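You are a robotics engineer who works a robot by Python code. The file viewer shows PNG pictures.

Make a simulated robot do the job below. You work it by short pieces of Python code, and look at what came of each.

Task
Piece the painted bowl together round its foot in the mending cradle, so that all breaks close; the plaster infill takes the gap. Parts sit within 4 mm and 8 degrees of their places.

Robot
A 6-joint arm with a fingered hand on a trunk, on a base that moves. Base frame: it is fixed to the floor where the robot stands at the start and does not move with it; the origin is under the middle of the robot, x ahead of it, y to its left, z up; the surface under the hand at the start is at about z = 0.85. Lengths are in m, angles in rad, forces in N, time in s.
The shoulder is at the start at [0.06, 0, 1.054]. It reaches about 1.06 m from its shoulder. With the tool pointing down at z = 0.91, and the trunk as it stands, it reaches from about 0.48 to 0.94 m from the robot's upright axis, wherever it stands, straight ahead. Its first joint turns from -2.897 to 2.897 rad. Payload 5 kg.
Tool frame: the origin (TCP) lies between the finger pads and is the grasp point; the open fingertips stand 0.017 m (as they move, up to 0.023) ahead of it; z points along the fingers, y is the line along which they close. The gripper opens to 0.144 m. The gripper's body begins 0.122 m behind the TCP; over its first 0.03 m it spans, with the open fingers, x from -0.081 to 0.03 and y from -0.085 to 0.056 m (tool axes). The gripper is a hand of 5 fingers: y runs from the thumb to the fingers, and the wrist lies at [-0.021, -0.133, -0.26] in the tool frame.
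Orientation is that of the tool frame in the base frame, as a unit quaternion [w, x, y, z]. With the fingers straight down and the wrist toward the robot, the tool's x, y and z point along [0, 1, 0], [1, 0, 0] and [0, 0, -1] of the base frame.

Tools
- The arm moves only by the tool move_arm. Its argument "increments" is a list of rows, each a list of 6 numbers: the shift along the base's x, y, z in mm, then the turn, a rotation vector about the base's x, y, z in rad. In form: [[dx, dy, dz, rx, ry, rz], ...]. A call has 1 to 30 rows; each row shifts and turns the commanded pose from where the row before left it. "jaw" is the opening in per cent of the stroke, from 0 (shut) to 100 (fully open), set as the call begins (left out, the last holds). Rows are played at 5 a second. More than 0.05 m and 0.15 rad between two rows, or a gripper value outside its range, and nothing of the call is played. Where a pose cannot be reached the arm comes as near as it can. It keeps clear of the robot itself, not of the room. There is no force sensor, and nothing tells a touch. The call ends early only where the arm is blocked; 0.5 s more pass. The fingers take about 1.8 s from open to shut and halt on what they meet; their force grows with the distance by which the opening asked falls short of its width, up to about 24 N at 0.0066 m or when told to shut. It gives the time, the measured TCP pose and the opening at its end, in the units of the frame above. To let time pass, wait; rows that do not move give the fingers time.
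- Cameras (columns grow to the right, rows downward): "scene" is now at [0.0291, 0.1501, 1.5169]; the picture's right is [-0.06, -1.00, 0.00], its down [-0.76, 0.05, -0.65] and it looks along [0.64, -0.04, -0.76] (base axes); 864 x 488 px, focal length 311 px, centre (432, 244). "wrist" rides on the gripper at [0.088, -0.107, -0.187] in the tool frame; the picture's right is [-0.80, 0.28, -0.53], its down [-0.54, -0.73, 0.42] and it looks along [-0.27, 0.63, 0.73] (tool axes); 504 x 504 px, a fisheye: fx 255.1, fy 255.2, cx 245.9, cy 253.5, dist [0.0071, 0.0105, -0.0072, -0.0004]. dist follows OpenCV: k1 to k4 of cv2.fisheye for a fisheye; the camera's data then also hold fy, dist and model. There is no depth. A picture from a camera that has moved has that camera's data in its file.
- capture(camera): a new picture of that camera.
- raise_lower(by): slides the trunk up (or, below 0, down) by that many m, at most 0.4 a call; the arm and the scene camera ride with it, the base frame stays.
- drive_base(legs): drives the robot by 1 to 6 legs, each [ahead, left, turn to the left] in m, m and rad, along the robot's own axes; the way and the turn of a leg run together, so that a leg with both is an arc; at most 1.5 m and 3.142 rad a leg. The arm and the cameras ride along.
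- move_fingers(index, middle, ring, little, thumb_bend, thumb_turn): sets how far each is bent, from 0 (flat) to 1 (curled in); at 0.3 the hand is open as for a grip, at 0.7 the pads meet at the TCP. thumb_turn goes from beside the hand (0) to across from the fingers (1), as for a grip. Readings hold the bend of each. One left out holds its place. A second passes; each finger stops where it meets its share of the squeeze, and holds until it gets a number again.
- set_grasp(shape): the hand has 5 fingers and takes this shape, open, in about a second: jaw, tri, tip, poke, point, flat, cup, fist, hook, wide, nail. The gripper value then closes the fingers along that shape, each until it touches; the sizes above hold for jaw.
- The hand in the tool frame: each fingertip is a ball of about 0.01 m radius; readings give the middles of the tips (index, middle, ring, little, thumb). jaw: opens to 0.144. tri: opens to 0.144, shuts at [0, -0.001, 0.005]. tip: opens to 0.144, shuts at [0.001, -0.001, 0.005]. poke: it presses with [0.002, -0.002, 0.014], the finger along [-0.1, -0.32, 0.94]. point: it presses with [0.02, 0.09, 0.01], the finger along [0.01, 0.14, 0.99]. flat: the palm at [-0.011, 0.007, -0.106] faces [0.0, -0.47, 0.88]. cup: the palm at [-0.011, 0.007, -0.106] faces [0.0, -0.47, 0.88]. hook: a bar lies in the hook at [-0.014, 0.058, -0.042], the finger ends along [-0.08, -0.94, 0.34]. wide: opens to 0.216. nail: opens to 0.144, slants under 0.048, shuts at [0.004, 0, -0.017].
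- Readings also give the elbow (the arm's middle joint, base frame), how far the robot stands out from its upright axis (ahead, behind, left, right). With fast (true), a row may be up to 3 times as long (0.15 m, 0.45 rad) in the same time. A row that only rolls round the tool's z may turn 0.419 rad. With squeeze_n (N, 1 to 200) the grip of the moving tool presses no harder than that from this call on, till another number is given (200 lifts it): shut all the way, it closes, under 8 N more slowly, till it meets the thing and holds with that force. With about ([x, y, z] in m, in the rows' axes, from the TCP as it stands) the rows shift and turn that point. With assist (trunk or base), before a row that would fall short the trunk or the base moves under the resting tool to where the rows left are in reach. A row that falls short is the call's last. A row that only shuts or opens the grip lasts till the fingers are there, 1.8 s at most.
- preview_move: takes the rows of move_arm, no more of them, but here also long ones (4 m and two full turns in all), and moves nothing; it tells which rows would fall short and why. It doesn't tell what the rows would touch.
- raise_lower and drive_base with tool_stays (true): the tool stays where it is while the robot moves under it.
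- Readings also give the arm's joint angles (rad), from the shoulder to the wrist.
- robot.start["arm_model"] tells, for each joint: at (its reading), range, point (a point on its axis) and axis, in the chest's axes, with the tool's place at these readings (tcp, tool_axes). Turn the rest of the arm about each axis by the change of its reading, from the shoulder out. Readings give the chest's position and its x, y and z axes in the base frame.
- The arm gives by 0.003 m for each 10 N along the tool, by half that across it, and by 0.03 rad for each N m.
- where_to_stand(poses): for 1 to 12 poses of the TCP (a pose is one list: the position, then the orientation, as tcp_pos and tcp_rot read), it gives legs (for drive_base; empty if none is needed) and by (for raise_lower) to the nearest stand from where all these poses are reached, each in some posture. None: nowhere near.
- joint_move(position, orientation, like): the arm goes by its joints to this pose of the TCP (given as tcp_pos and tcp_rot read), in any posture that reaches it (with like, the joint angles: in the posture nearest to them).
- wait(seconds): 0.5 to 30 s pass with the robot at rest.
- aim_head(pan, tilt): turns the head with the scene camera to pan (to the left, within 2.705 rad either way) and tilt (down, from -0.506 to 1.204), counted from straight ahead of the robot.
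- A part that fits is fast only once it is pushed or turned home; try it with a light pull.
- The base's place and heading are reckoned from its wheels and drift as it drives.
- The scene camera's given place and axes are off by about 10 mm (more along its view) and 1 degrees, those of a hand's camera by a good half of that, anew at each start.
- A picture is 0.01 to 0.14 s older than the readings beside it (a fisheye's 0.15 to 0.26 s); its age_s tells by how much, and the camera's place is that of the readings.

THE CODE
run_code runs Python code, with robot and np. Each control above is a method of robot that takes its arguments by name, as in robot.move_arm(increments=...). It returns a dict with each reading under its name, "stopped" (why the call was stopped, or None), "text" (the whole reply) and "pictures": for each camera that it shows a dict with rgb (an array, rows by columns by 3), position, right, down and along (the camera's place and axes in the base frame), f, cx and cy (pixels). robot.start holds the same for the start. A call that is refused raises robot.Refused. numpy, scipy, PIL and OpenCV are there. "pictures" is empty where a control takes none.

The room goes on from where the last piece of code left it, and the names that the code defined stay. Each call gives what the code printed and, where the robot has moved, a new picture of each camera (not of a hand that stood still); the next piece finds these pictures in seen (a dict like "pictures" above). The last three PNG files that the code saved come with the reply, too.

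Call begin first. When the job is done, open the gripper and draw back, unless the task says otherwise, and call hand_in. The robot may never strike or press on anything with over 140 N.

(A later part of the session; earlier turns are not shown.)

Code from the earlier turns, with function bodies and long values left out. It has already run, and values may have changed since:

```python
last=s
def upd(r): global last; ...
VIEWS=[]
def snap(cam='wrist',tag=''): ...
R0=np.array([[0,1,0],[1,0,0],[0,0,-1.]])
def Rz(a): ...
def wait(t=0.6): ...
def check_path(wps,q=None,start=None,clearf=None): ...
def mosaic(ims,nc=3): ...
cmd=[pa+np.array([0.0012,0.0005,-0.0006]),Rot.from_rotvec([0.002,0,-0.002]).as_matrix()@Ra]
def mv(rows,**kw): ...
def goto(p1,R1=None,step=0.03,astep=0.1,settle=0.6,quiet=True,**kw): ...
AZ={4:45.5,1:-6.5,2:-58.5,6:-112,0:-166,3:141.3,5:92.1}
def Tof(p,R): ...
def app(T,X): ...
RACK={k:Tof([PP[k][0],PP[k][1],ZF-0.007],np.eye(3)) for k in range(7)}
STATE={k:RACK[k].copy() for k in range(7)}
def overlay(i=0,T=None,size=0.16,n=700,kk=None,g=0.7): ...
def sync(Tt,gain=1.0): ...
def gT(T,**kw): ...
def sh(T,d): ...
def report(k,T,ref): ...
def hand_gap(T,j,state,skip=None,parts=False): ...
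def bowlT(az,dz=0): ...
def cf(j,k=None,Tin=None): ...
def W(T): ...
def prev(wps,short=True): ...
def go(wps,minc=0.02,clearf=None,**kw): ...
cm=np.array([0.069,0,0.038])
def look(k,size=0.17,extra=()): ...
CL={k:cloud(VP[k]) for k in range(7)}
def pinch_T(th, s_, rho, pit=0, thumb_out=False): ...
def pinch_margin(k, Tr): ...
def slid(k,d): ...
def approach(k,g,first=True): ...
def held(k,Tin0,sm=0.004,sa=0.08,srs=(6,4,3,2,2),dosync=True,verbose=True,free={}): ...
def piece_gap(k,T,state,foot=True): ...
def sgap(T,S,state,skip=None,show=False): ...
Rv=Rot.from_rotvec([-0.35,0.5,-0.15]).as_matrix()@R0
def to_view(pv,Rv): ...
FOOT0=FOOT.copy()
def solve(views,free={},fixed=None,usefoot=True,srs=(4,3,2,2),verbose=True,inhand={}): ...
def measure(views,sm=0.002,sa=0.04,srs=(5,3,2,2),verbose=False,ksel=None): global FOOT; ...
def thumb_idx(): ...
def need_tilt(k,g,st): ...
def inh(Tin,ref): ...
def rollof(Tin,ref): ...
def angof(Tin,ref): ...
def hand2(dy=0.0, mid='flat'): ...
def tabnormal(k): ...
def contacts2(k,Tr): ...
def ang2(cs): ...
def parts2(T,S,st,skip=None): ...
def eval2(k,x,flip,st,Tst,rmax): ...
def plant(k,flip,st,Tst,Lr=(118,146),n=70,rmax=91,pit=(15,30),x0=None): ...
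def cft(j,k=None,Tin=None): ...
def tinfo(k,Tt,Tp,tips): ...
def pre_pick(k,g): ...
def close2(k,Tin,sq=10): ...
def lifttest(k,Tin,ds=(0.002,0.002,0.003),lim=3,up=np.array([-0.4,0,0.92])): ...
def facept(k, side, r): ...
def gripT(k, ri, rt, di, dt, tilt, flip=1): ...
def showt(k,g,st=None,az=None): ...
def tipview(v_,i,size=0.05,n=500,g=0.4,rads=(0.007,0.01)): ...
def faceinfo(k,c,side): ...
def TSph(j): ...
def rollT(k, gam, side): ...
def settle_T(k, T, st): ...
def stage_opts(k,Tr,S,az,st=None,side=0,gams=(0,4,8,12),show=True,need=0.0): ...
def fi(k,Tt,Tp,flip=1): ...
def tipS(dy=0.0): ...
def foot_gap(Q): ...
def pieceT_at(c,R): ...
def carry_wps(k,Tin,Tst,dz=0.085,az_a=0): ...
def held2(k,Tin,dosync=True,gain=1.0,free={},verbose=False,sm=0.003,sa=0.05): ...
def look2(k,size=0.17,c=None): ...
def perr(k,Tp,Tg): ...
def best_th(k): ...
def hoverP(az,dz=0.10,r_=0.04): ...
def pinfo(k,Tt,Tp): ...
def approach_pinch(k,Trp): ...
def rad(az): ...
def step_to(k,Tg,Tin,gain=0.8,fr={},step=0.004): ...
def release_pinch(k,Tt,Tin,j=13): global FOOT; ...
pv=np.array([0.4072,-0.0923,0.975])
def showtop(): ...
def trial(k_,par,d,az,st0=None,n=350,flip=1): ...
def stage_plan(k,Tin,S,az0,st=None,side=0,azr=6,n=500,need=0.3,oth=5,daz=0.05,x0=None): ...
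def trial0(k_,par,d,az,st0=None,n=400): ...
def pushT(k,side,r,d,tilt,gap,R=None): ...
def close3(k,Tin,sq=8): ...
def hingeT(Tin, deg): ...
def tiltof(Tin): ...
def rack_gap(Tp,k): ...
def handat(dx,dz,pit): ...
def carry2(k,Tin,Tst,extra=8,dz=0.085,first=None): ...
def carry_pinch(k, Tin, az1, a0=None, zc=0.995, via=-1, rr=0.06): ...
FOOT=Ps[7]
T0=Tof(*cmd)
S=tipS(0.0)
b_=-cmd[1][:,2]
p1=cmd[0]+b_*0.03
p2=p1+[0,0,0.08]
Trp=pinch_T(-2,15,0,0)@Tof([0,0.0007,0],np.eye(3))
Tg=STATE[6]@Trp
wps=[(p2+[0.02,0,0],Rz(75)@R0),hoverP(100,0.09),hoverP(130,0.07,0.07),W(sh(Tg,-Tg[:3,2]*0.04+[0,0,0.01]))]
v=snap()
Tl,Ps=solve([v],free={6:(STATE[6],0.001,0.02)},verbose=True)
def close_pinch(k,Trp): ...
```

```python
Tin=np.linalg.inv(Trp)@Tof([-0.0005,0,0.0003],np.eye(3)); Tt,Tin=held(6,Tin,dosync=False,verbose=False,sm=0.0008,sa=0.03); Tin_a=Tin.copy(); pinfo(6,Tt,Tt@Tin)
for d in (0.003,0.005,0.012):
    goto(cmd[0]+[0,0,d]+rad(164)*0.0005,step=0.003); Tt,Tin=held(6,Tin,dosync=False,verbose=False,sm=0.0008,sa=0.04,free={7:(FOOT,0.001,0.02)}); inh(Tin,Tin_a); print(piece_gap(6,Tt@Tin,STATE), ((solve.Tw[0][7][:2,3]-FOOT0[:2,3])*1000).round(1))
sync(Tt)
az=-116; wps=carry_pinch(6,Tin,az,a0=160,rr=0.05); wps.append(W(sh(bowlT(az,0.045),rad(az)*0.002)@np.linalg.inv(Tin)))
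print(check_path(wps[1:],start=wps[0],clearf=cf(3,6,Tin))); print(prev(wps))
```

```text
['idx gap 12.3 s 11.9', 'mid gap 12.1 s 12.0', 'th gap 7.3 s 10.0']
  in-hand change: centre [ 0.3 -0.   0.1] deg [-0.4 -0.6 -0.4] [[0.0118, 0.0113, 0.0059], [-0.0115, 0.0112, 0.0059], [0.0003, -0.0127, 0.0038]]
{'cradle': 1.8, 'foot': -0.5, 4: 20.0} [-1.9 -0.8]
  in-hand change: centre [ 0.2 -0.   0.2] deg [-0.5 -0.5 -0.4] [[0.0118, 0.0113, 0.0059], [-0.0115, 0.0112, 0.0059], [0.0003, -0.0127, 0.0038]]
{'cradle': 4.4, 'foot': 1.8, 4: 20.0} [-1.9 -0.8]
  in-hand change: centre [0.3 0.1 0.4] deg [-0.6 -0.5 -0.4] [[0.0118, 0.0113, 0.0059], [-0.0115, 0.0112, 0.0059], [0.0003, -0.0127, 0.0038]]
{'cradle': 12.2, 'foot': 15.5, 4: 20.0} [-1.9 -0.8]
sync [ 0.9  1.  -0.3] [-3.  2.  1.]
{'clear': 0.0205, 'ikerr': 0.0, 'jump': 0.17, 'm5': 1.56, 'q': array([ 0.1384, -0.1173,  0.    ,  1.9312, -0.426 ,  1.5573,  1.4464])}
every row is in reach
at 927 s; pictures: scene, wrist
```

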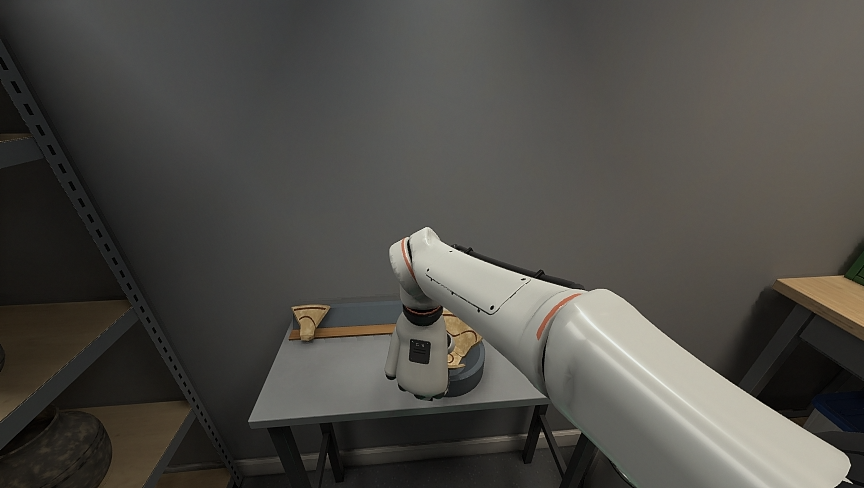

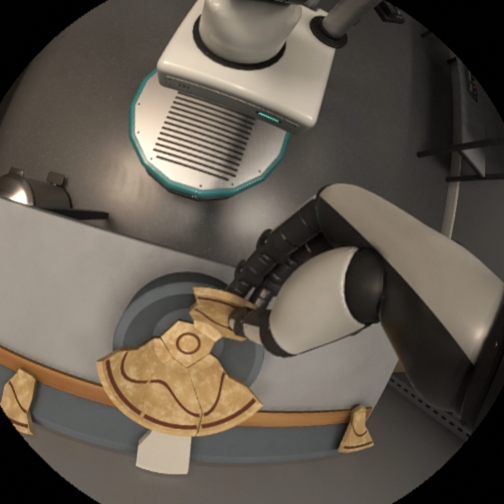

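```python
goto(*wps[0],step=0.012,settle=0)
go(wps[1:6],minc=0.012,clearf=cf(3,6,Tin),step=0.015,astep=0.07)
Tt,Tin=held2(6,Tin,sm=0.0015,sa=0.04); inh(Tin,Tin_a); pinfo(6,Tt,Tt@Tin)
if angof(Tin,Tin_a)<3:
    go(wps[6:],minc=0.008,clearf=cf(3,6,Tin),step=0.015,astep=0.07)
    Tt,Tin=held2(6,Tin,sm=0.0015); inh(Tin,Tin_a); perr(6,Tt@Tin,sh(bowlT(az,0.045),rad(az)*0.002)); pinfo(6,Tt,Tt@Tin)
look2(6,0.2)
```

```text
sync [-0.7 -3.1  0.5] [-6.  1.  6.]
  in-hand change: centre [ 0.1 -0.  -0.5] deg [-0.7 -0.6 -0.5] [[0.0118, 0.0113, 0.0059], [-0.0115, 0.0112, 0.0059], [0.0003, -0.0127, 0.0038]]
    ['idx gap 12.1 s 11.8', 'mid gap 12.2 s 11.9', 'th gap 7.3 s 9.7']
sync [-0.8  2.9 -0.5] [-7.  4. -0.]
  in-hand change: centre [-0.8 -0.2 -1. ] deg [-0.1 -0.3 -0.3] [[0.0116, 0.0089, 0.006], [-0.013, 0.0114, 0.0058], [0.0003, -0.0127, 0.0038]]
   piece err: centre [-0.6  3.8 -2.1] tab [-0.5  3.6 -2.2] deg [-0.4 -0.3  0.1] {'cradle': 26.0, 'foot': 37.7, 2: 20.0}
    ['idx gap 10.0 s 10.8', 'mid gap 12.7 s 10.6', 'th gap 7.1 s 8.7']
at 950 s; pictures: scene, wrist, m1.png
```

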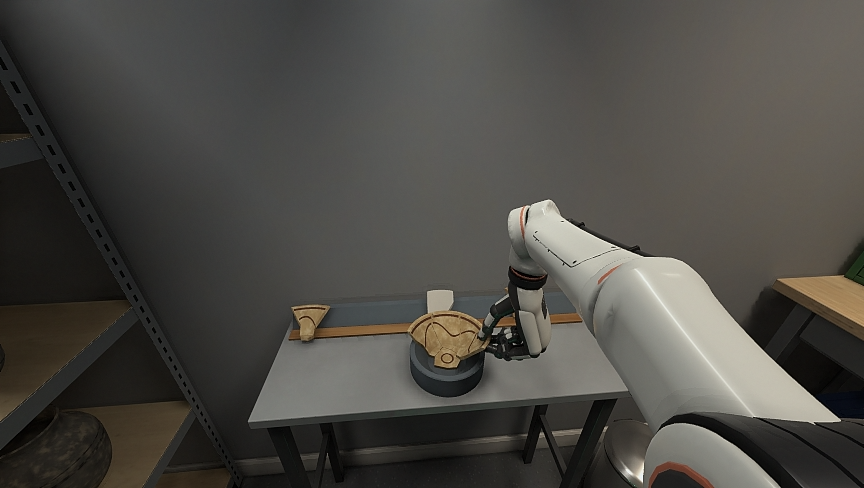

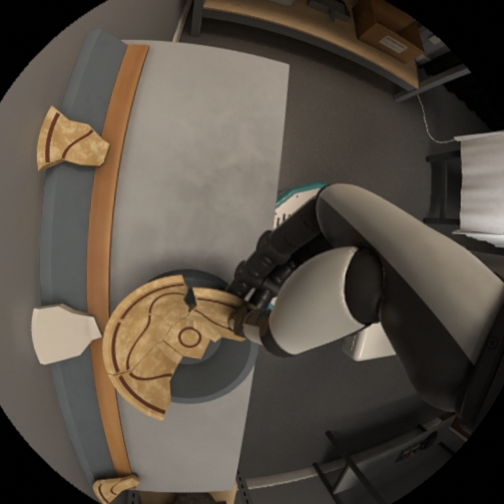

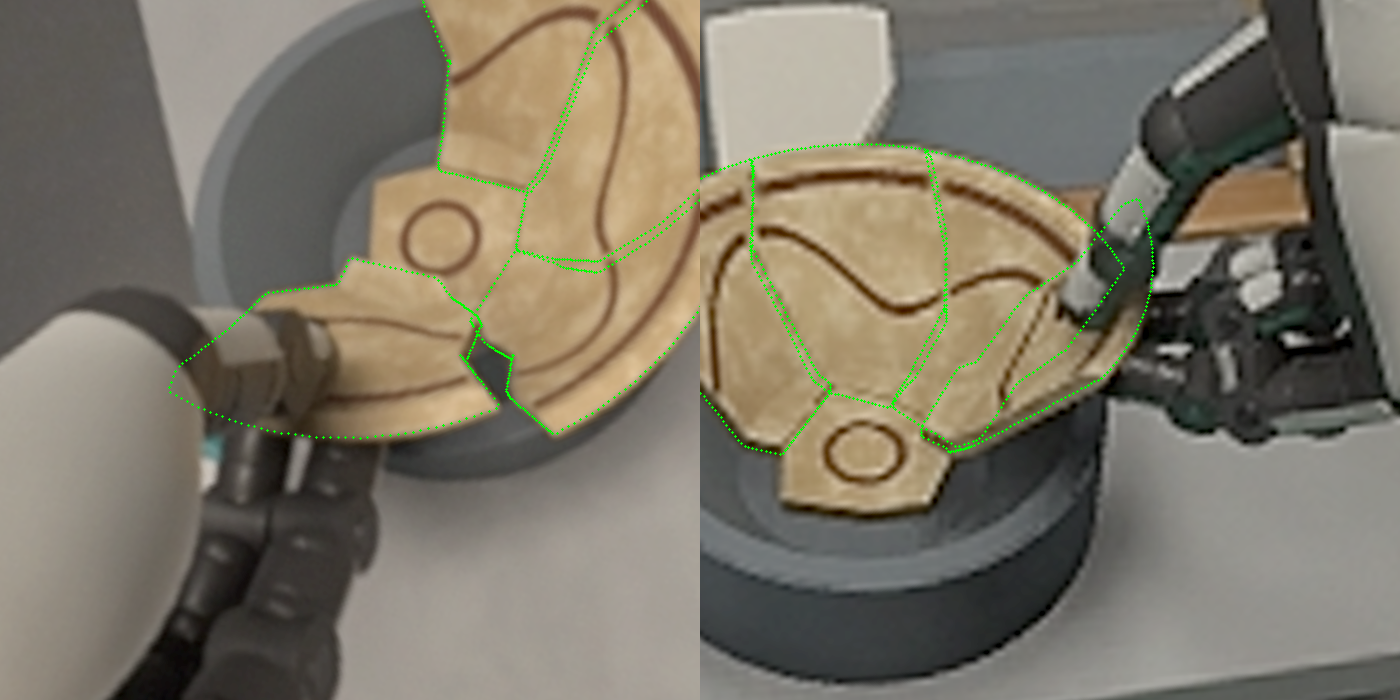

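```python
v=VIEWS[-2]; vs=VIEWS[-1]
for azo,dz,ro in ((-3.5,0.012,0.003),(-3.3,0.0075,0.0032),(-3.2,0.0053,0.0032),(-2.9,0.0036,0.0023),(-2.4,0.002,0.0012),(-1.6,0.0008,0.0004),(-0.8,0.0005,0.0002),(0,0,0)):
    az=AZ[6]+azo; print(azo,dz,ro,piece_gap(6,sh(bowlT(az,dz),rad(az)*ro),STATE))
fr={2:(STATE[2],0.0007,0.01),7:(FOOT,0.0007,0.015)}
for azo,dz,ro in ((-4,0.024,0.003),(-3.6,0.013,0.003),(-3.3,0.0085,0.0032),(-3.2,0.006,0.0032)):
    az=AZ[6]+azo; Tt,Tin=step_to(6,sh(bowlT(az,dz),rad(az)*ro),Tin,fr=fr,step=0.005)
look2(6,0.18)
```

```text
-3.5 0.012 0.003 {'cradle': 5.0, 'foot': 7.0, 1: 20.0, 2: 3.3}
-3.3 0.0075 0.0032 {'cradle': 2.1, 'foot': 2.7, 1: 20.0, 2: 3.1}
-3.2 0.0053 0.0032 {'cradle': 0.7, 'foot': 1.0, 1: 20.0, 2: 3.0}
-2.9 0.0036 0.0023 {'cradle': 0.4, 'foot': 0.1, 1: 20.0, 2: 2.5}
-2.4 0.002 0.0012 {'cradle': 0.3, 'foot': -0.8, 1: 20.0, 2: 1.4}
-1.6 0.0008 0.0004 {'cradle': 0.2, 'foot': -1.4, 1: 20.0, 2: 0.3}
-0.8 0.0005 0.0002 {'cradle': 0.2, 'foot': -1.4, 1: 20.0, 2: -0.5}
0 0 0 {'cradle': -0.0, 'foot': -1.4, 1: 20.0, 2: -1.1}
sync [-0.3 -2.1 -0.4] [ 4. -3.  4.]
   piece err: centre [-0.4 -1.9 -0.5] tab [-0.3 -1.6 -0.3] deg [ 0.3 -0.3  0.3] {'cradle': 10.8, 'foot': 18.8, 1: 20.0, 2: 6.0}
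  in-hand change: centre [-0.1 -0.1 -0.2] deg [0.1 0.1 0. ] [[0.0116, 0.0089, 0.006], [-0.013, 0.0114, 0.0058], [0.0003, -0.0127, 0.0038]]
  k2 moved [ 0.  -0.2 -0.4]     foot [-2.1 -0.7]
sync [-0.2 -0.6 -0.8] [-4. -3. -2.]
   piece err: centre [ 0.  -1.  -0.2] tab [-0.1 -1.5 -0.7] deg [-0.6  0.4 -0.3] {'cradle': 4.2, 'foot': 7.5, 1: 20.0, 2: 3.2}
  in-hand change: centre [0.2 0.2 0.6] deg [-0.3 -0.6 -0.1] [[0.0116, 0.0089, 0.006], [-0.0133, 0.0103, 0.0059], [0.0003, -0.0127, 0.0038]]
  k2 moved [ 0.  -0.1 -0.3]     foot [-2.1 -0.7]
sync [0.3 0.6 1.2] [1. 3. 0.]
   piece err: centre [0.1 0.7 0.6] tab [-0.   0.8  0.6] deg [0.1 0.2 0. ] {'cradle': 3.6, 'foot': 4.2, 1: 20.0, 2: 3.3}
  in-hand change: centre [-0.1 -0.1 -0.6] deg [-0.  0.  0.] [[0.0116, 0.0089, 0.006], [-0.0133, 0.0103, 0.0059], [0.0003, -0.0127, 0.0038]]
  k2 moved [-0.  -0.2 -0.3]     foot [-2.1 -0.7]
sync [0.2 0.4 0.5] [ 2.  4. -1.]
   piece err: centre [0.2 0.5 0.2] tab [0.2 0.5 0.3] deg [ 0.1  0.1 -0. ] {'cradle': 1.8, 'foot': 1.3, 1: 20.0, 2: 3.0}
  in-hand change: centre [-0.1  0.  -0.3] deg [0.2 0.  0. ] [[0.0116, 0.0089, 0.006], [-0.0133, 0.0103, 0.0059], [0.0003, -0.0127, 0.0038]]
  k2 moved [-0.  -0.2 -0.3]     foot [-2.1 -0.8]
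at 956 s; pictures: scene, wrist, m1.png
```

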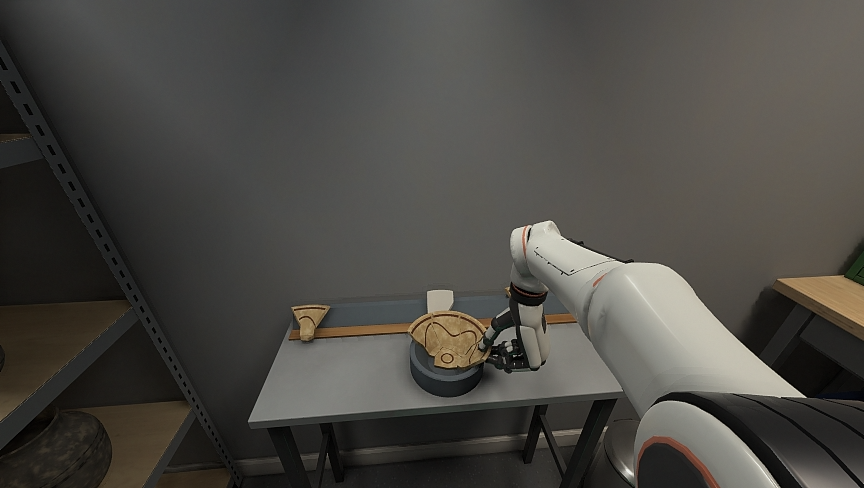

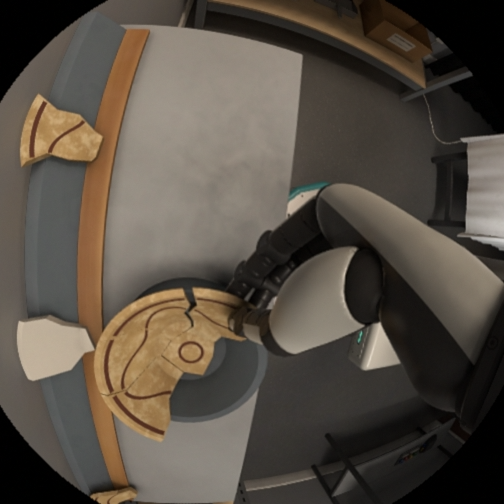

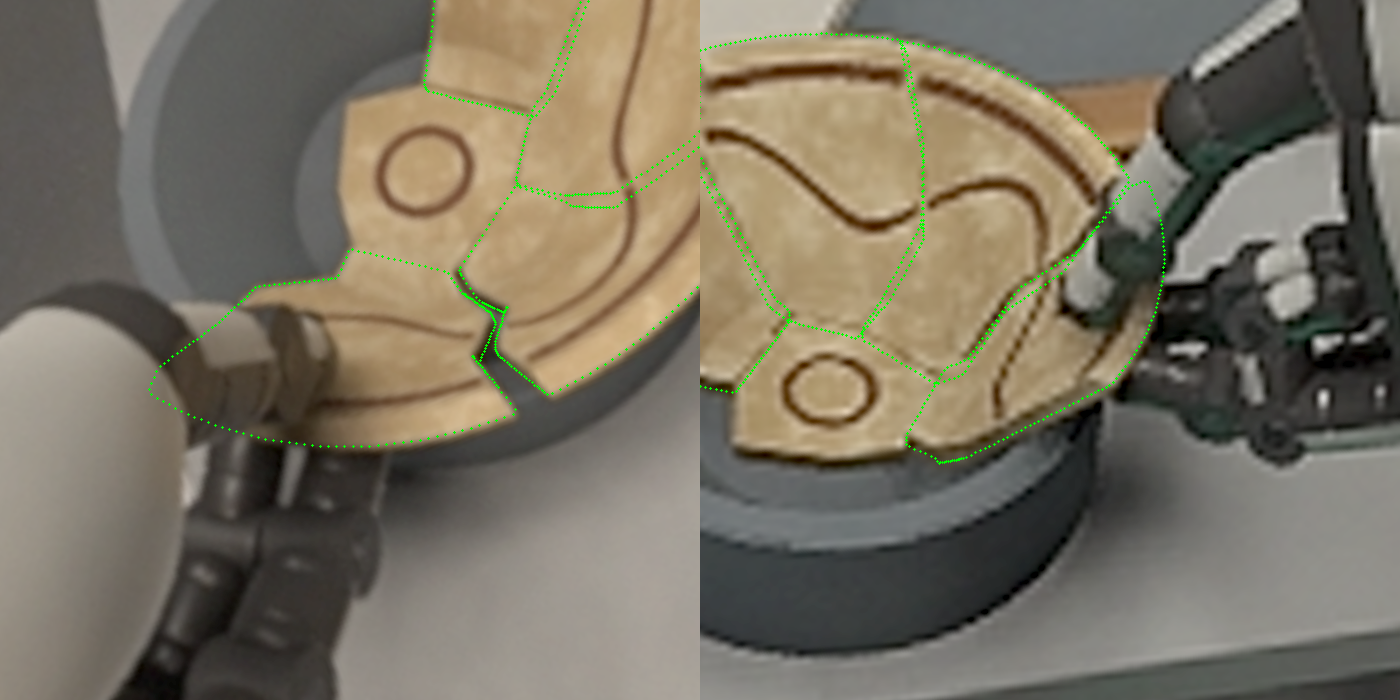

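```python
fr={2:(STATE[2],0.0007,0.01),7:(FOOT,0.001,0.02)}
for azo,dz,ro in ((-2.8,0.004,0.0026),(-2.4,0.0022,0.0014),(-1.7,0.001,0.0005),(-1.0,0.0005,0.0002)):
    az=AZ[6]+azo; Tt,Tin=step_to(6,sh(bowlT(az,dz),rad(az)*ro),Tin,fr=fr,step=0.003)
look2(6,0.16)
```

```text
sync [ 0.1 -0.7  0. ] [-1. -6.  1.]
   piece err: centre [ 0.1 -0.5  0.2] tab [ 0.3 -0.3  0.5] deg [ 0.3 -0.4  0.2] {'cradle': 0.2, 'foot': 0.6, 1: 20.0, 2: 2.2}
  in-hand change: centre [-0.1 -0.2  0.1] deg [-0.1  0.3  0.1] [[0.0116, 0.0089, 0.006], [-0.0133, 0.0103, 0.0059], [0.0003, -0.0127, 0.0038]]
  k2 moved [-0.  -0.2 -0.3]     foot [-2.1 -0.7]
sync [ 0.4 -0.3  0.2] [ 6.  2. -3.]
   piece err: centre [ 0.4 -0.6  1. ] tab [ 0.1 -0.8  0.7] deg [-0.2  0.4  0. ] {'cradle': 0.2, 'foot': -0.0, 1: 20.0, 2: 1.4}
  in-hand change: centre [0.4 0.1 0.7] deg [-0.1 -0.7  0.2] [[0.0116, 0.0089, 0.006], [-0.0128, 0.0104, 0.006], [0.0003, -0.0127, 0.0038]]
  k2 moved [ 0.  -0.1 -0.3]     foot [-2.  -0.7]
sync [-0.5 -0.1  0.6] [-6. -0.  3.]
   piece err: centre [-0.6  0.1  0. ] tab [-0.7  0.  -0.1] deg [-0.   0.3 -0.1] {'cradle': -0.1, 'foot': -1.1, 1: 20.0, 2: 1.1}
  in-hand change: centre [-0.2 -0.1 -0.4] deg [-0.4  0.1 -0.3] [[0.0116, 0.0089, 0.006], [-0.0128, 0.0104, 0.006], [0.0007, -0.0142, 0.0048]]
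  k2 moved [-0.3 -0.1 -0.6]     foot [-1.9  0. ]
sync [ 0.6 -0.4 -0.6] [-1. -3.  3.]
   piece err: centre [ 0.1 -0.2 -0.5] tab [-0.7  0.2 -0.3] deg [0.4 0.4 0.8] {'cradle': -0.4, 'foot': -1.2, 1: 20.0, 2: -0.3}
  in-hand change: centre [-0.  -0.5  0.1] deg [-0.8  0.2  0.6] [[0.0116, 0.0089, 0.006], [-0.0128, 0.0104, 0.006], [0.0007, -0.0142, 0.0048]]
  k2 moved [-0.5 -0.4 -0.8]     foot [-1.7  0.4]
at 960 s; pictures: scene, wrist, m1.png
```

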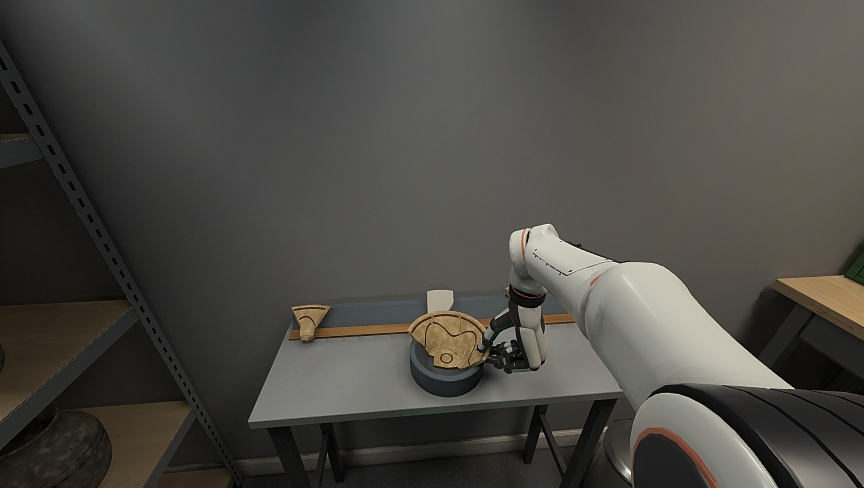

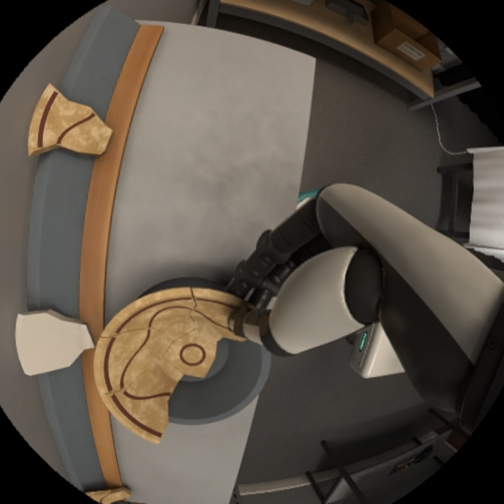

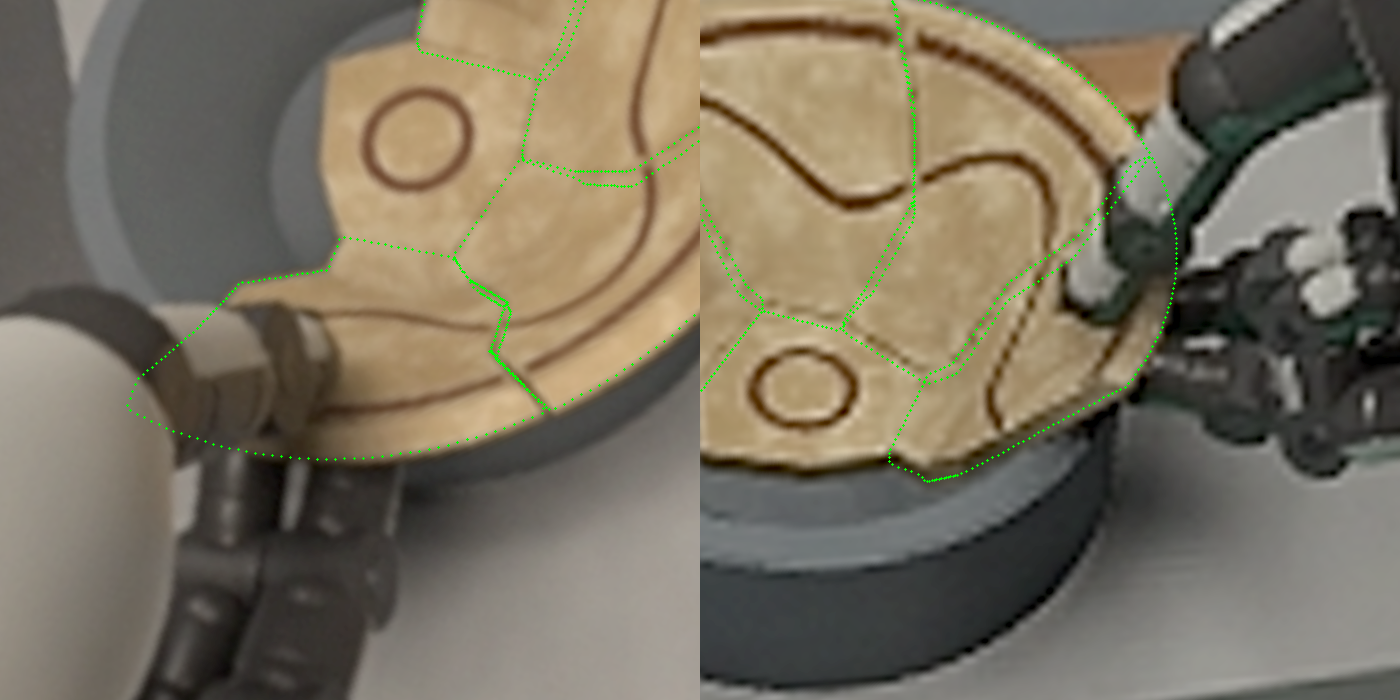

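```python
FOOT=held2.Ps[7]; STATE[2]=held2.Ps[2]; fr={2:(STATE[2],0.001,0.015),7:(FOOT,0.001,0.02),1:(STATE[1],0.001,0.015),4:(STATE[4],0.001,0.015)}
for azo,dz,ro in ((-0.4,0.0007,0.0003),(0.2,0.0007,0.0003)):
    az=AZ[6]+azo; Tt,Tin=step_to(6,sh(bowlT(az,dz),rad(az)*ro),Tin,fr=fr,step=0.003)
look2(6,0.16)
```

```text
sync [-0.   0.6 -0.4] [5. 3. 2.]
   piece err: centre [-0.3  0.7 -1.1] tab [-0.5  0.7 -1.1] deg [ 0.   0.6 -0.2] {'cradle': -0.6, 'foot': -0.3, 1: 20.0, 2: -0.5}
  in-hand change: centre [ 0.1 -0.1 -0.7] deg [-0.3 -0.4 -0.2] [[0.0116, 0.0089, 0.006], [-0.0128, 0.0104, 0.006], [0.0007, -0.0142, 0.0048]]
  k2 moved [ 0.3  0.3 -0.3]     foot [-1.5  0.8]  k1 moved [ 0.3  0.1 -0.3]  k4 moved [ 0.9 -0.   0.3]
sync [0.4 0.6 0.4] [-1.  3. -4.]
   piece err: centre [-0.1  0.3  0.5] tab [-0.9 -0.  -0. ] deg [-0.4  1.3 -0.1] {'cradle': -0.0, 'foot': 0.6, 1: 20.0, 2: -1.2}
  in-hand change: centre [ 0.4 -0.4  0.2] deg [-0.9 -0.8  0.2] [[0.0116, 0.0089, 0.006], [-0.0128, 0.0104, 0.006], [0.0007, -0.0142, 0.0048]]
  k2 moved [ 0.9  0.6 -0.2]     foot [-1.5  0.8]  k1 moved [ 0.3  0.1 -0.2]  k4 moved [0.9 0.1 0.3]
at 963 s; pictures: scene, wrist, m1.png
```

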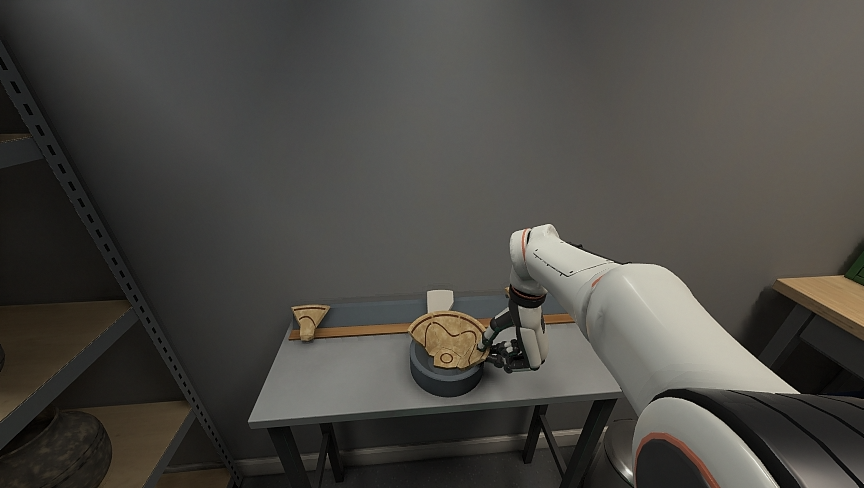

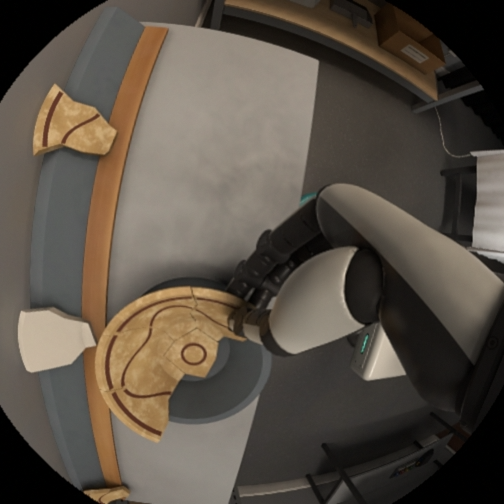

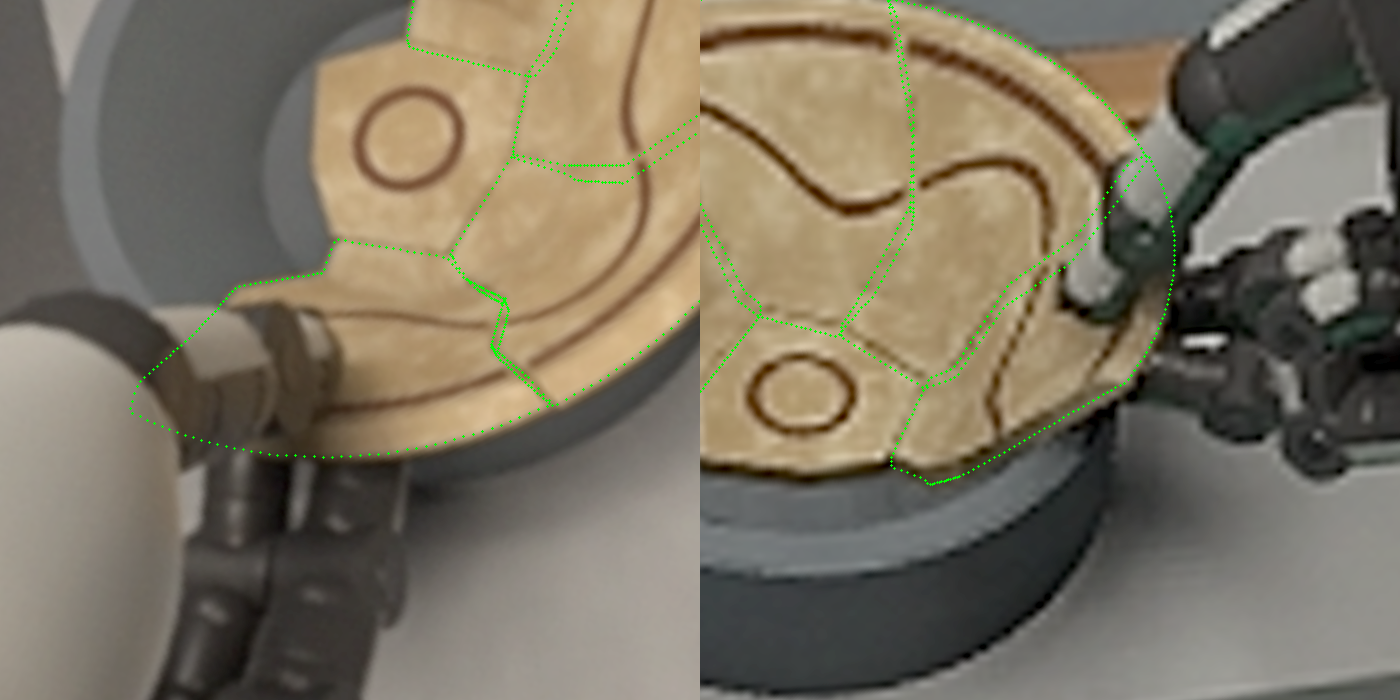

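```python
for m in (1,2,4): STATE[m]=held2.Ps[m]
release_pinch(6,Tt,Tin)
to_view(pv,Rv); v=snap(); vs=snap('scene'); Tl=measure([v,vs]); sync(Tl[0]); showtop()
```

```text
['idx gap 20.8 s 10.7', 'mid gap 19.9 s 11.5', 'th gap 16.1 s 9.6']
k 6 heel shift [-0.2  0.3  0.2] turn deg [0.4 0.5 0.2] rim [ 0.3702 -0.019   0.9407] minz 0.871
foot off mm [-1.7  0.8] deg -0.0
 k 1 centre [-1.1  0.1 -0.4] heel [-1.7  0.3 -0. ] rim [-0.5 -0.2 -0.9] deg [ 0.2  0.9 -0.2] max vertex 1.8
 k 4 centre [-0.6 -0.1  0.4] heel [-0.8  0.7  0.5] rim [-0.5 -0.9  0.3] deg [ 0.9  0.2 -0.5] max vertex 1.4
 k 2 centre [-0.8 -0.3 -0.3] heel [-1.5 -0.8  0.1] rim [-0.3  0.1 -0.9] deg [-0.4  1.   0.3] max vertex 1.8
 k 6 centre [-0.1 -0.2  0.2] heel [ 0.1 -0.8  0.1] rim [-0.2  0.3  0.3] deg [-0.5 -0.2  0.4] max vertex 0.9
sync [ 0.7 -0.6 -2. ] [ 4.  2. -3.]
at 975 s; pictures: scene, wrist, m1.png
```

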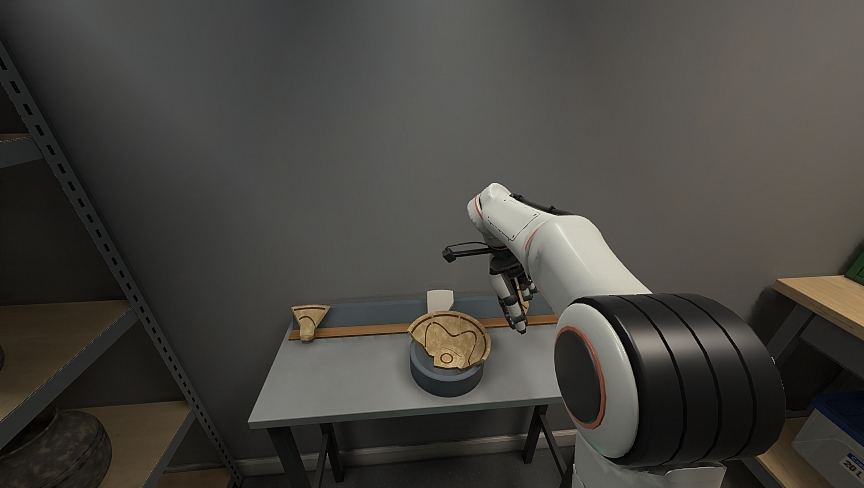

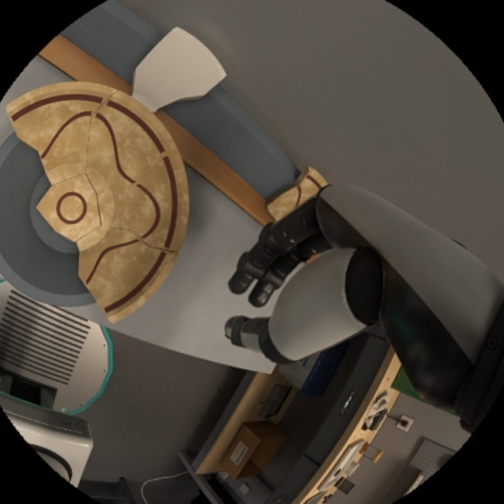

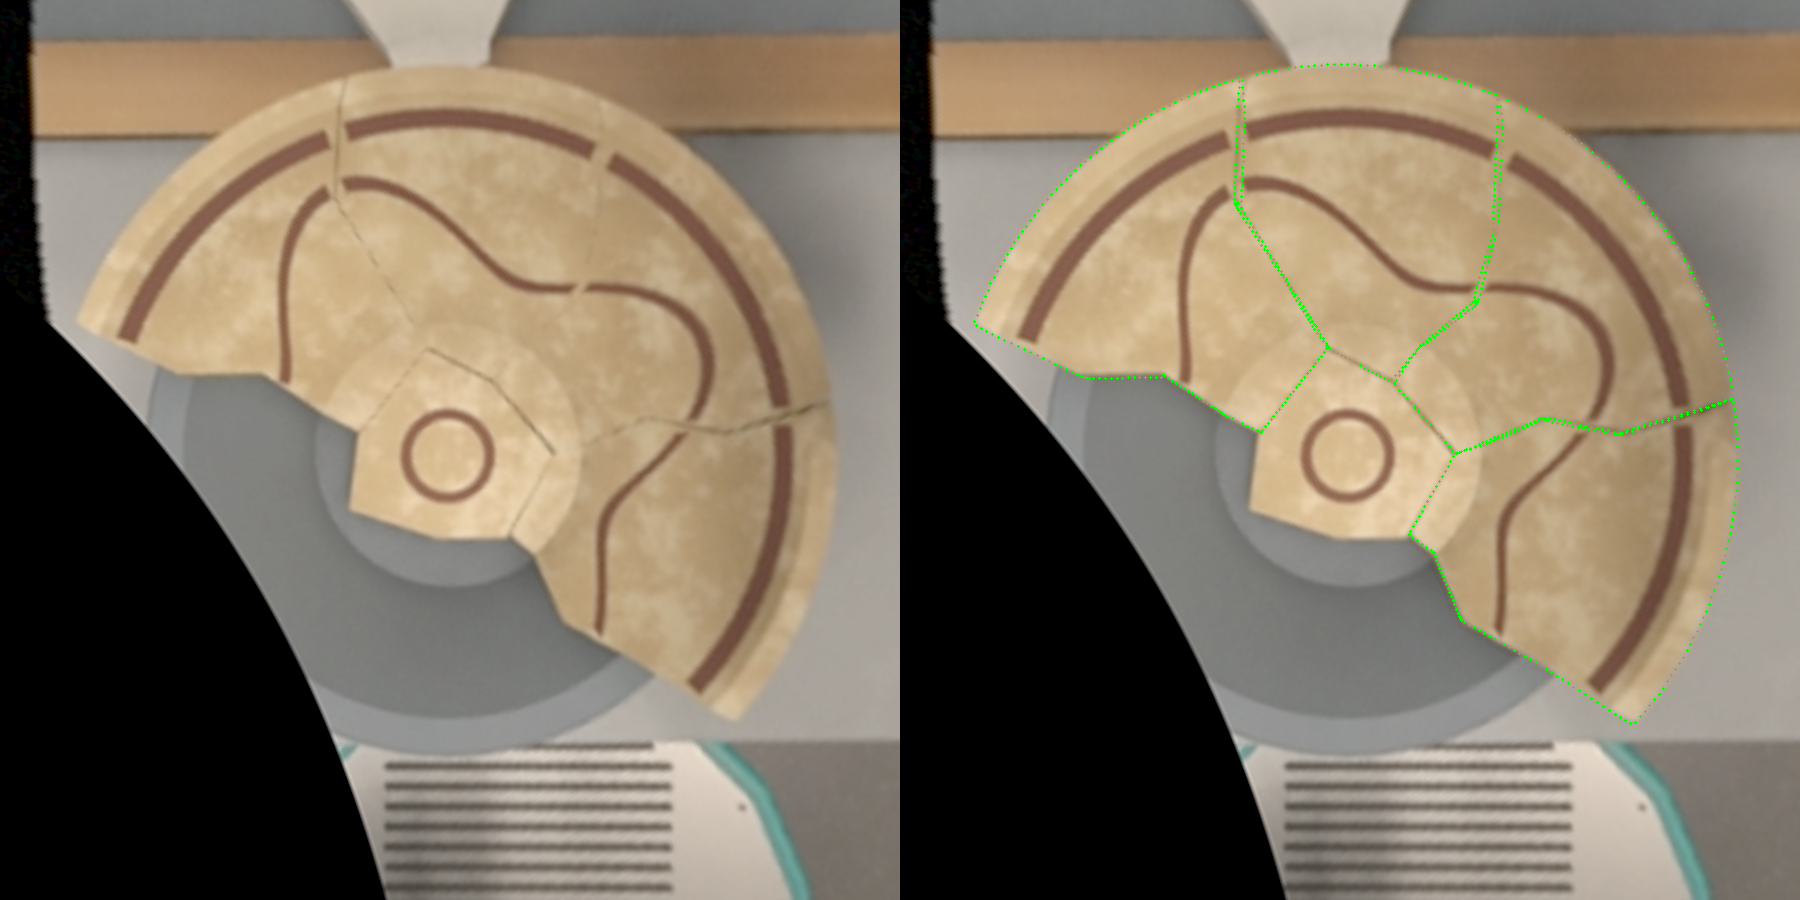

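```python
report(5,STATE[5],RACK[5])
for par in ((73,73,0,-2,30),(73,73,-1,-2,30),(72,72,0,-1,30),(73,73,2,0,30)):
    g=gripT(5,*par); print(par,g['A'].round(0),[parts2(slid(5,d)@g['Tr'],TSph(g['jc']),STATE,5).get('rack') for d in (0,0.003,0.006,0.01,0.015,0.02)],parts2(slid(5,0)@g['Tr'],TSph(g['jo']),STATE,5))
for par in ((73,73,7,3,30),(72,72,7,3,30),(71,71,7,3,25),(73,72,7.5,4,22)):
    g=gripT(5,*par); print(par,g['A'].round(0),'hinge',g['hinge'].round(4),[parts2(slid(5,d)@g['Tr'],TSph(g['jo']),STATE,5) for d in (0.015,0.02,0.025)])
print(CL[5].mean(0))
```

```text
k 5 heel shift [0. 0. 0.] turn deg [0. 0. 0.] rim [ 0.608  -0.1607  0.9311] minz 0.862
(73, 73, 0, -2, 30) [7. 6.] [-1.0, -0.9, -0.6, -0.0, 1.1, 2.5] {'rack': -1.0}
(73, 73, -1, -2, 30) [7. 6.] [-0.8, -0.7, -0.5, 0.1, 1.1, 2.5] {'rack': -0.9}
(72, 72, 0, -1, 30) [7. 6.] [-1.3, -1.1, -0.8, -0.1, 1.1, 2.6] {'rack': -1.5}
(73, 73, 2, 0, 30) [7. 6.] [-2.3, -2.1, -1.7, -1.0, 0.2, 1.7] {'rack': -2.2}
(73, 73, 7, 3, 30) [8. 7.] hinge [0.0688 0.     0.0379] [{'wall': 17.5, 'table': 33.6, 'rack': -2.0}, {'wall': 10.1, 'table': 32.0, 'rack': -0.3}, {'wall': 4.2, 'table': 30.6, 'rack': 1.8}]
(72, 72, 7, 3, 30) [8. 7.] hinge [0.0677 0.     0.0366] [{'wall': 18.9, 'table': 32.6, 'rack': -1.6}, {'wall': 11.5, 'table': 31.1, 'rack': 0.3}, {'wall': 5.7, 'table': 29.7, 'rack': 2.4}]
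(71, 71, 7, 3, 25) [8. 7.] hinge [0.0666 0.     0.0354] [{'wall': 2.3, 'table': 31.6, 'rack': -1.2}, {'wall': -4.9, 'table': 30.1, 'rack': 0.7}, {'wall': -10.5, 'table': 28.8, 'rack': 2.9}]
(73, 72, 7.5, 4, 22) [6. 7.] hinge [0.0682 0.     0.0365] [{'wall': -8.0, 'table': 33.3, 'rack': -2.3}, {'wall': -15.0, 'table': 31.7, 'rack': -0.5}, {'wall': -20.4, 'table': 30.2, 'rack': 1.5}]
[0.0685 0.0012 0.0361]
at 975 s; pictures: none, as the robot has not moved
```

```python
for par in ((73,73,-1,-2,32),(73,73,-1,-3.5,32),(74,74,-1,-3,32),(74,74,-2,-3,32),(74.5,74.5,-1,-2,32)):
    g=gripT(5,*par); print(par,end=' '); sgap(STATE[5]@g['Tr'],TSph(g['jc']),STATE,5,True)
g=gripT(5,74,74,-1,-2.5,33); Tg=STATE[5]@g['Tr']
goto(cmd[0]+[0,-0.03,0.04]); upd(robot.set_grasp(shape='tip')); mv([[0]*6]*2,jaw=float(g['jo']),squeeze_n=200); wait(0.8)
back=-Tg[:3,2]; wps=[W(sh(Tg,back*0.08+[0,0,0.02])),W(sh(Tg,back*0.045))]
print(check_path(wps,start=cmd,clearf=cft(g['jo'])),prev(wps))
P=pre_pick(5,g); vs=snap('scene'); v=VIEWS[-2]; Tl,Ps=solve([v,vs],free={5:(P,0.002,0.03)},verbose=True); report(5,Ps[5],STATE[5]); look2(5,0.17)
```

```text
(73, 73, -1, -2, 32) [(1, np.float64(-0.8)), (0, np.float64(-0.4)), (25, np.float64(5.5)), (32, np.float64(7.0)), (2, np.float64(12.7))]
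(73, 73, -1, -3.5, 32) [(0, np.float64(-0.4)), (1, np.float64(0.1)), (25, np.float64(5.4)), (32, np.float64(8.3)), (2, np.float64(12.4))]
(74, 74, -1, -3, 32) [(0, np.float64(-0.5)), (1, np.float64(-0.2)), (25, np.float64(5.6)), (32, np.float64(8.2)), (2, np.float64(12.8))]
(74, 74, -2, -3, 32) [(1, np.float64(-0.2)), (0, np.float64(0.2)), (25, np.float64(6.4)), (32, np.float64(8.1)), (2, np.float64(13.8))]
(74.5, 74.5, -1, -2, 32) [(1, np.float64(-0.8)), (0, np.float64(-0.5)), (25, np.float64(5.8)), (32, np.float64(7.4)), (2, np.float64(13.2))]
{'clear': 0.0327, 'ikerr': 0.0, 'jump': 0.16, 'm5': 0.9, 'q': array([ 0.0555,  0.1721,  0.    ,  1.8737, -1.2303,  0.9019,  2.1146])} every row is in reach
k 5 heel shift [ 0.1 -0.4  1. ] turn deg [-0.2 -0.2 -0.1] rim [ 0.6078 -0.161   0.9323] minz 0.8628
sync [-1.  -1.9  0.7] [-3.  2. -3.]
obs [(0, 2, 4, 0.3), (0, 6, 17, 0.4), (0, 5, 140, 0.5), (1, 1, 65, 0.3), (1, 2, 70, 0.4), (1, 4, 72, 0.4), (1, 6, 59, 0.4), (1, 7, 54, 0.2), (1, -1, 86, 0.2)]
cam corr [[0.1, -0.6, -0.1, -0.1, 0.0, 0.5], [0.1, 0.0, -0.0, -0.5, 0.3, 0.5]]
piece 5 shift mm [-0.   0.1  0.3] turn deg [-0.  -0.1 -0. ] sd [0.4 0.5 0.9 0.3 0.3 0.2]
k 5 heel shift [ 0.2 -0.4  1.2] turn deg [-0.2 -0.3 -0.1] rim [ 0.6078 -0.1609  0.9326] minz 0.8631
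at 987 s; pictures: scene, wrist, m1.png
```

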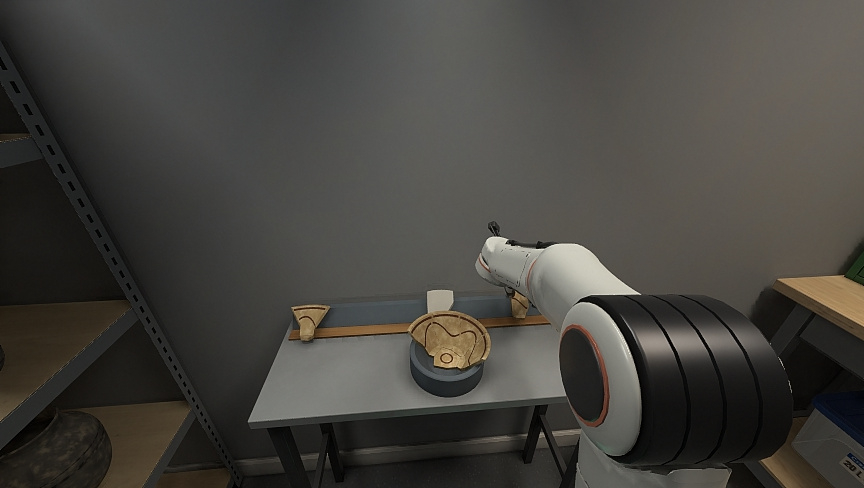

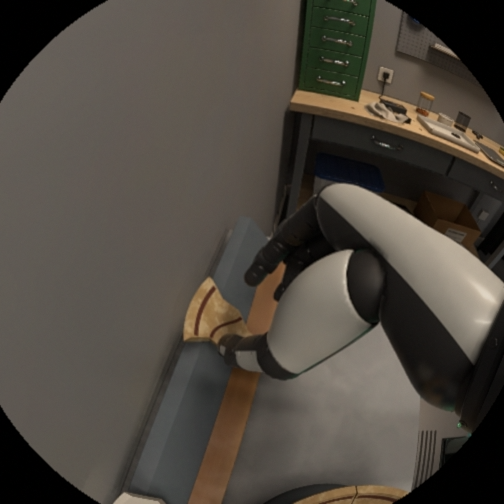

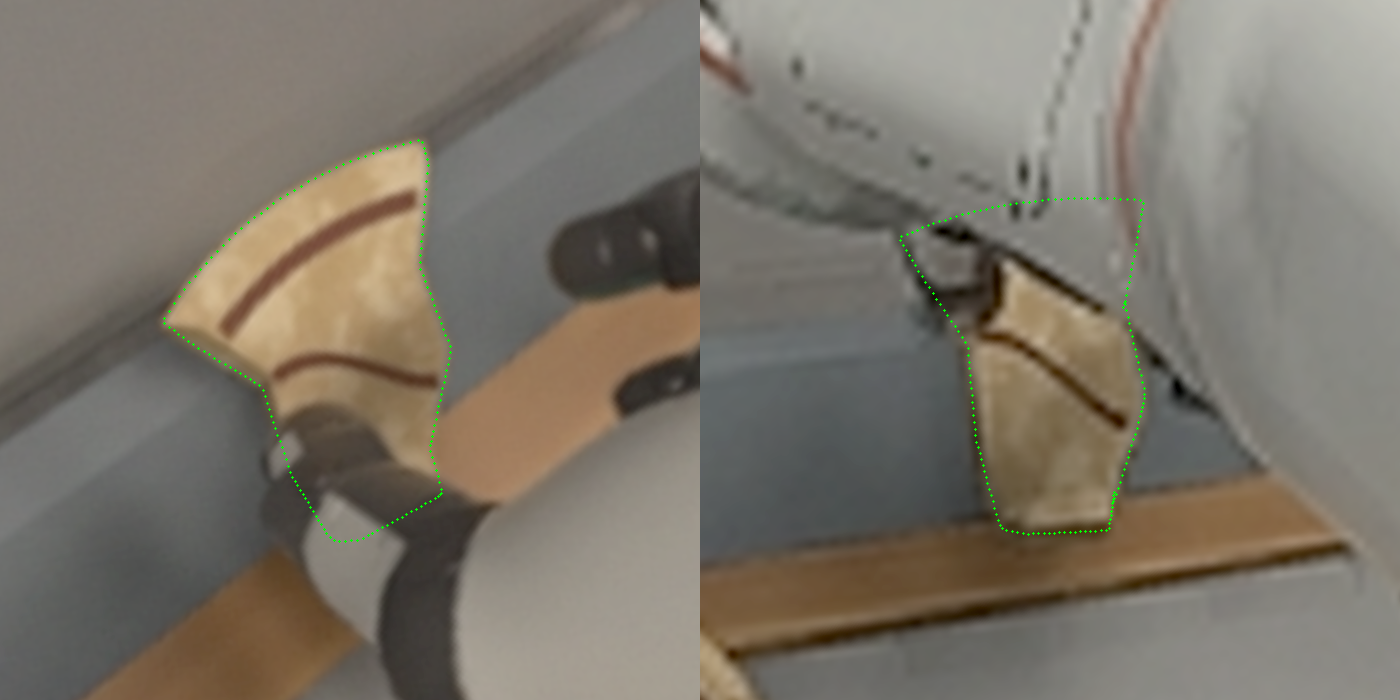

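```python
STATE[5]=sh(Ps[5],[0,0,-0.0009])
g=gripT(5,74,74,-0.5,-2,33)
Tg=approach(5,g); v=snap(); Tl,Ps=solve([v],free={5:(STATE[5],0.0006,0.008)},verbose=False); report(5,Ps[5],STATE[5]); fi(5,Tl[0],Ps[5]); tinfo(5,Tl[0],Ps[5],last['fingertips'])
gT(Tg,step=0.003); Tin0=np.linalg.inv(g['Tr'])
mv([[0]*6],jaw=0,squeeze_n=4); wait(1.4); Tt,Tin=held(5,Tin0,dosync=False,verbose=False); inh(Tin,Tin0); fi(5,Tt,Tt@Tin); report(5,Tt@Tin,STATE[5]); print(last['gripper_width'])
look(5)
```

```text
sync [0.3 0.7 0.1] [-0.  1. -1.]
sync [-1.4 -0.6  1.3] [-0.  2. -2.]
sync [0.4 0.7 0.2] [-1.  1. -2.]
off (tool axes) [ 0.3  1.1 -1.6]
sync [-0.6 -1.1  1.6] [ 5. -0.  0.]
off (tool axes) [ 0.2  0.3 -1.4]
sync [-0.6 -0.3  1.3] [ 2. -1.  5.]
off (tool axes) [ 0.3 -0.1 -1.6]
sync [-0.6  0.1  1.5] [ 6. -2.  6.]
k 5 heel shift [ 0.4  0.2 -0.2] turn deg [ 0.1 -0.1 -0. ] rim [ 0.608  -0.1608  0.9316] minz 0.862
   idx ['d 13.6 r 72.8 under top -3.4', 'd 14.0 r 81.5 under top 7.6'] th ['d 12.5 r 72.1 under top -5.7', 'd 12.4 r 83.1 under top 8.3']
   idx dist 13.8 at r 74.4 az -19.0 n(tool) [-0.05 -0.99  0.09] h -3.4
   th dist 12.4 at r 83.1 az 20.3 n(tool) [0.62 0.68 0.4 ] h -1.4
  in-hand change: centre [-1.2  5.  -2.1] deg [-1.2  4.2 -1.2] [[0.0007, 0.0278, 0.0059], [-0.0126, -0.0045, -0.078], [0.0001, -0.0372, 0.0045]]
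   idx ['d 9.9 r 75.3 under top -0.7', 'd 9.4 r 81.5 under top 7.2'] th ['d 6.6 r 74.2 under top -4.0', 'd 6.9 r 80.1 under top 3.6']
k 5 heel shift [-4.4  5.7  2.6] turn deg [-1.3  4.2 -1. ] rim [ 0.6083 -0.1547  0.9302] minz 0.8647
0.043
at 999 s; pictures: scene, wrist, m1.png
```

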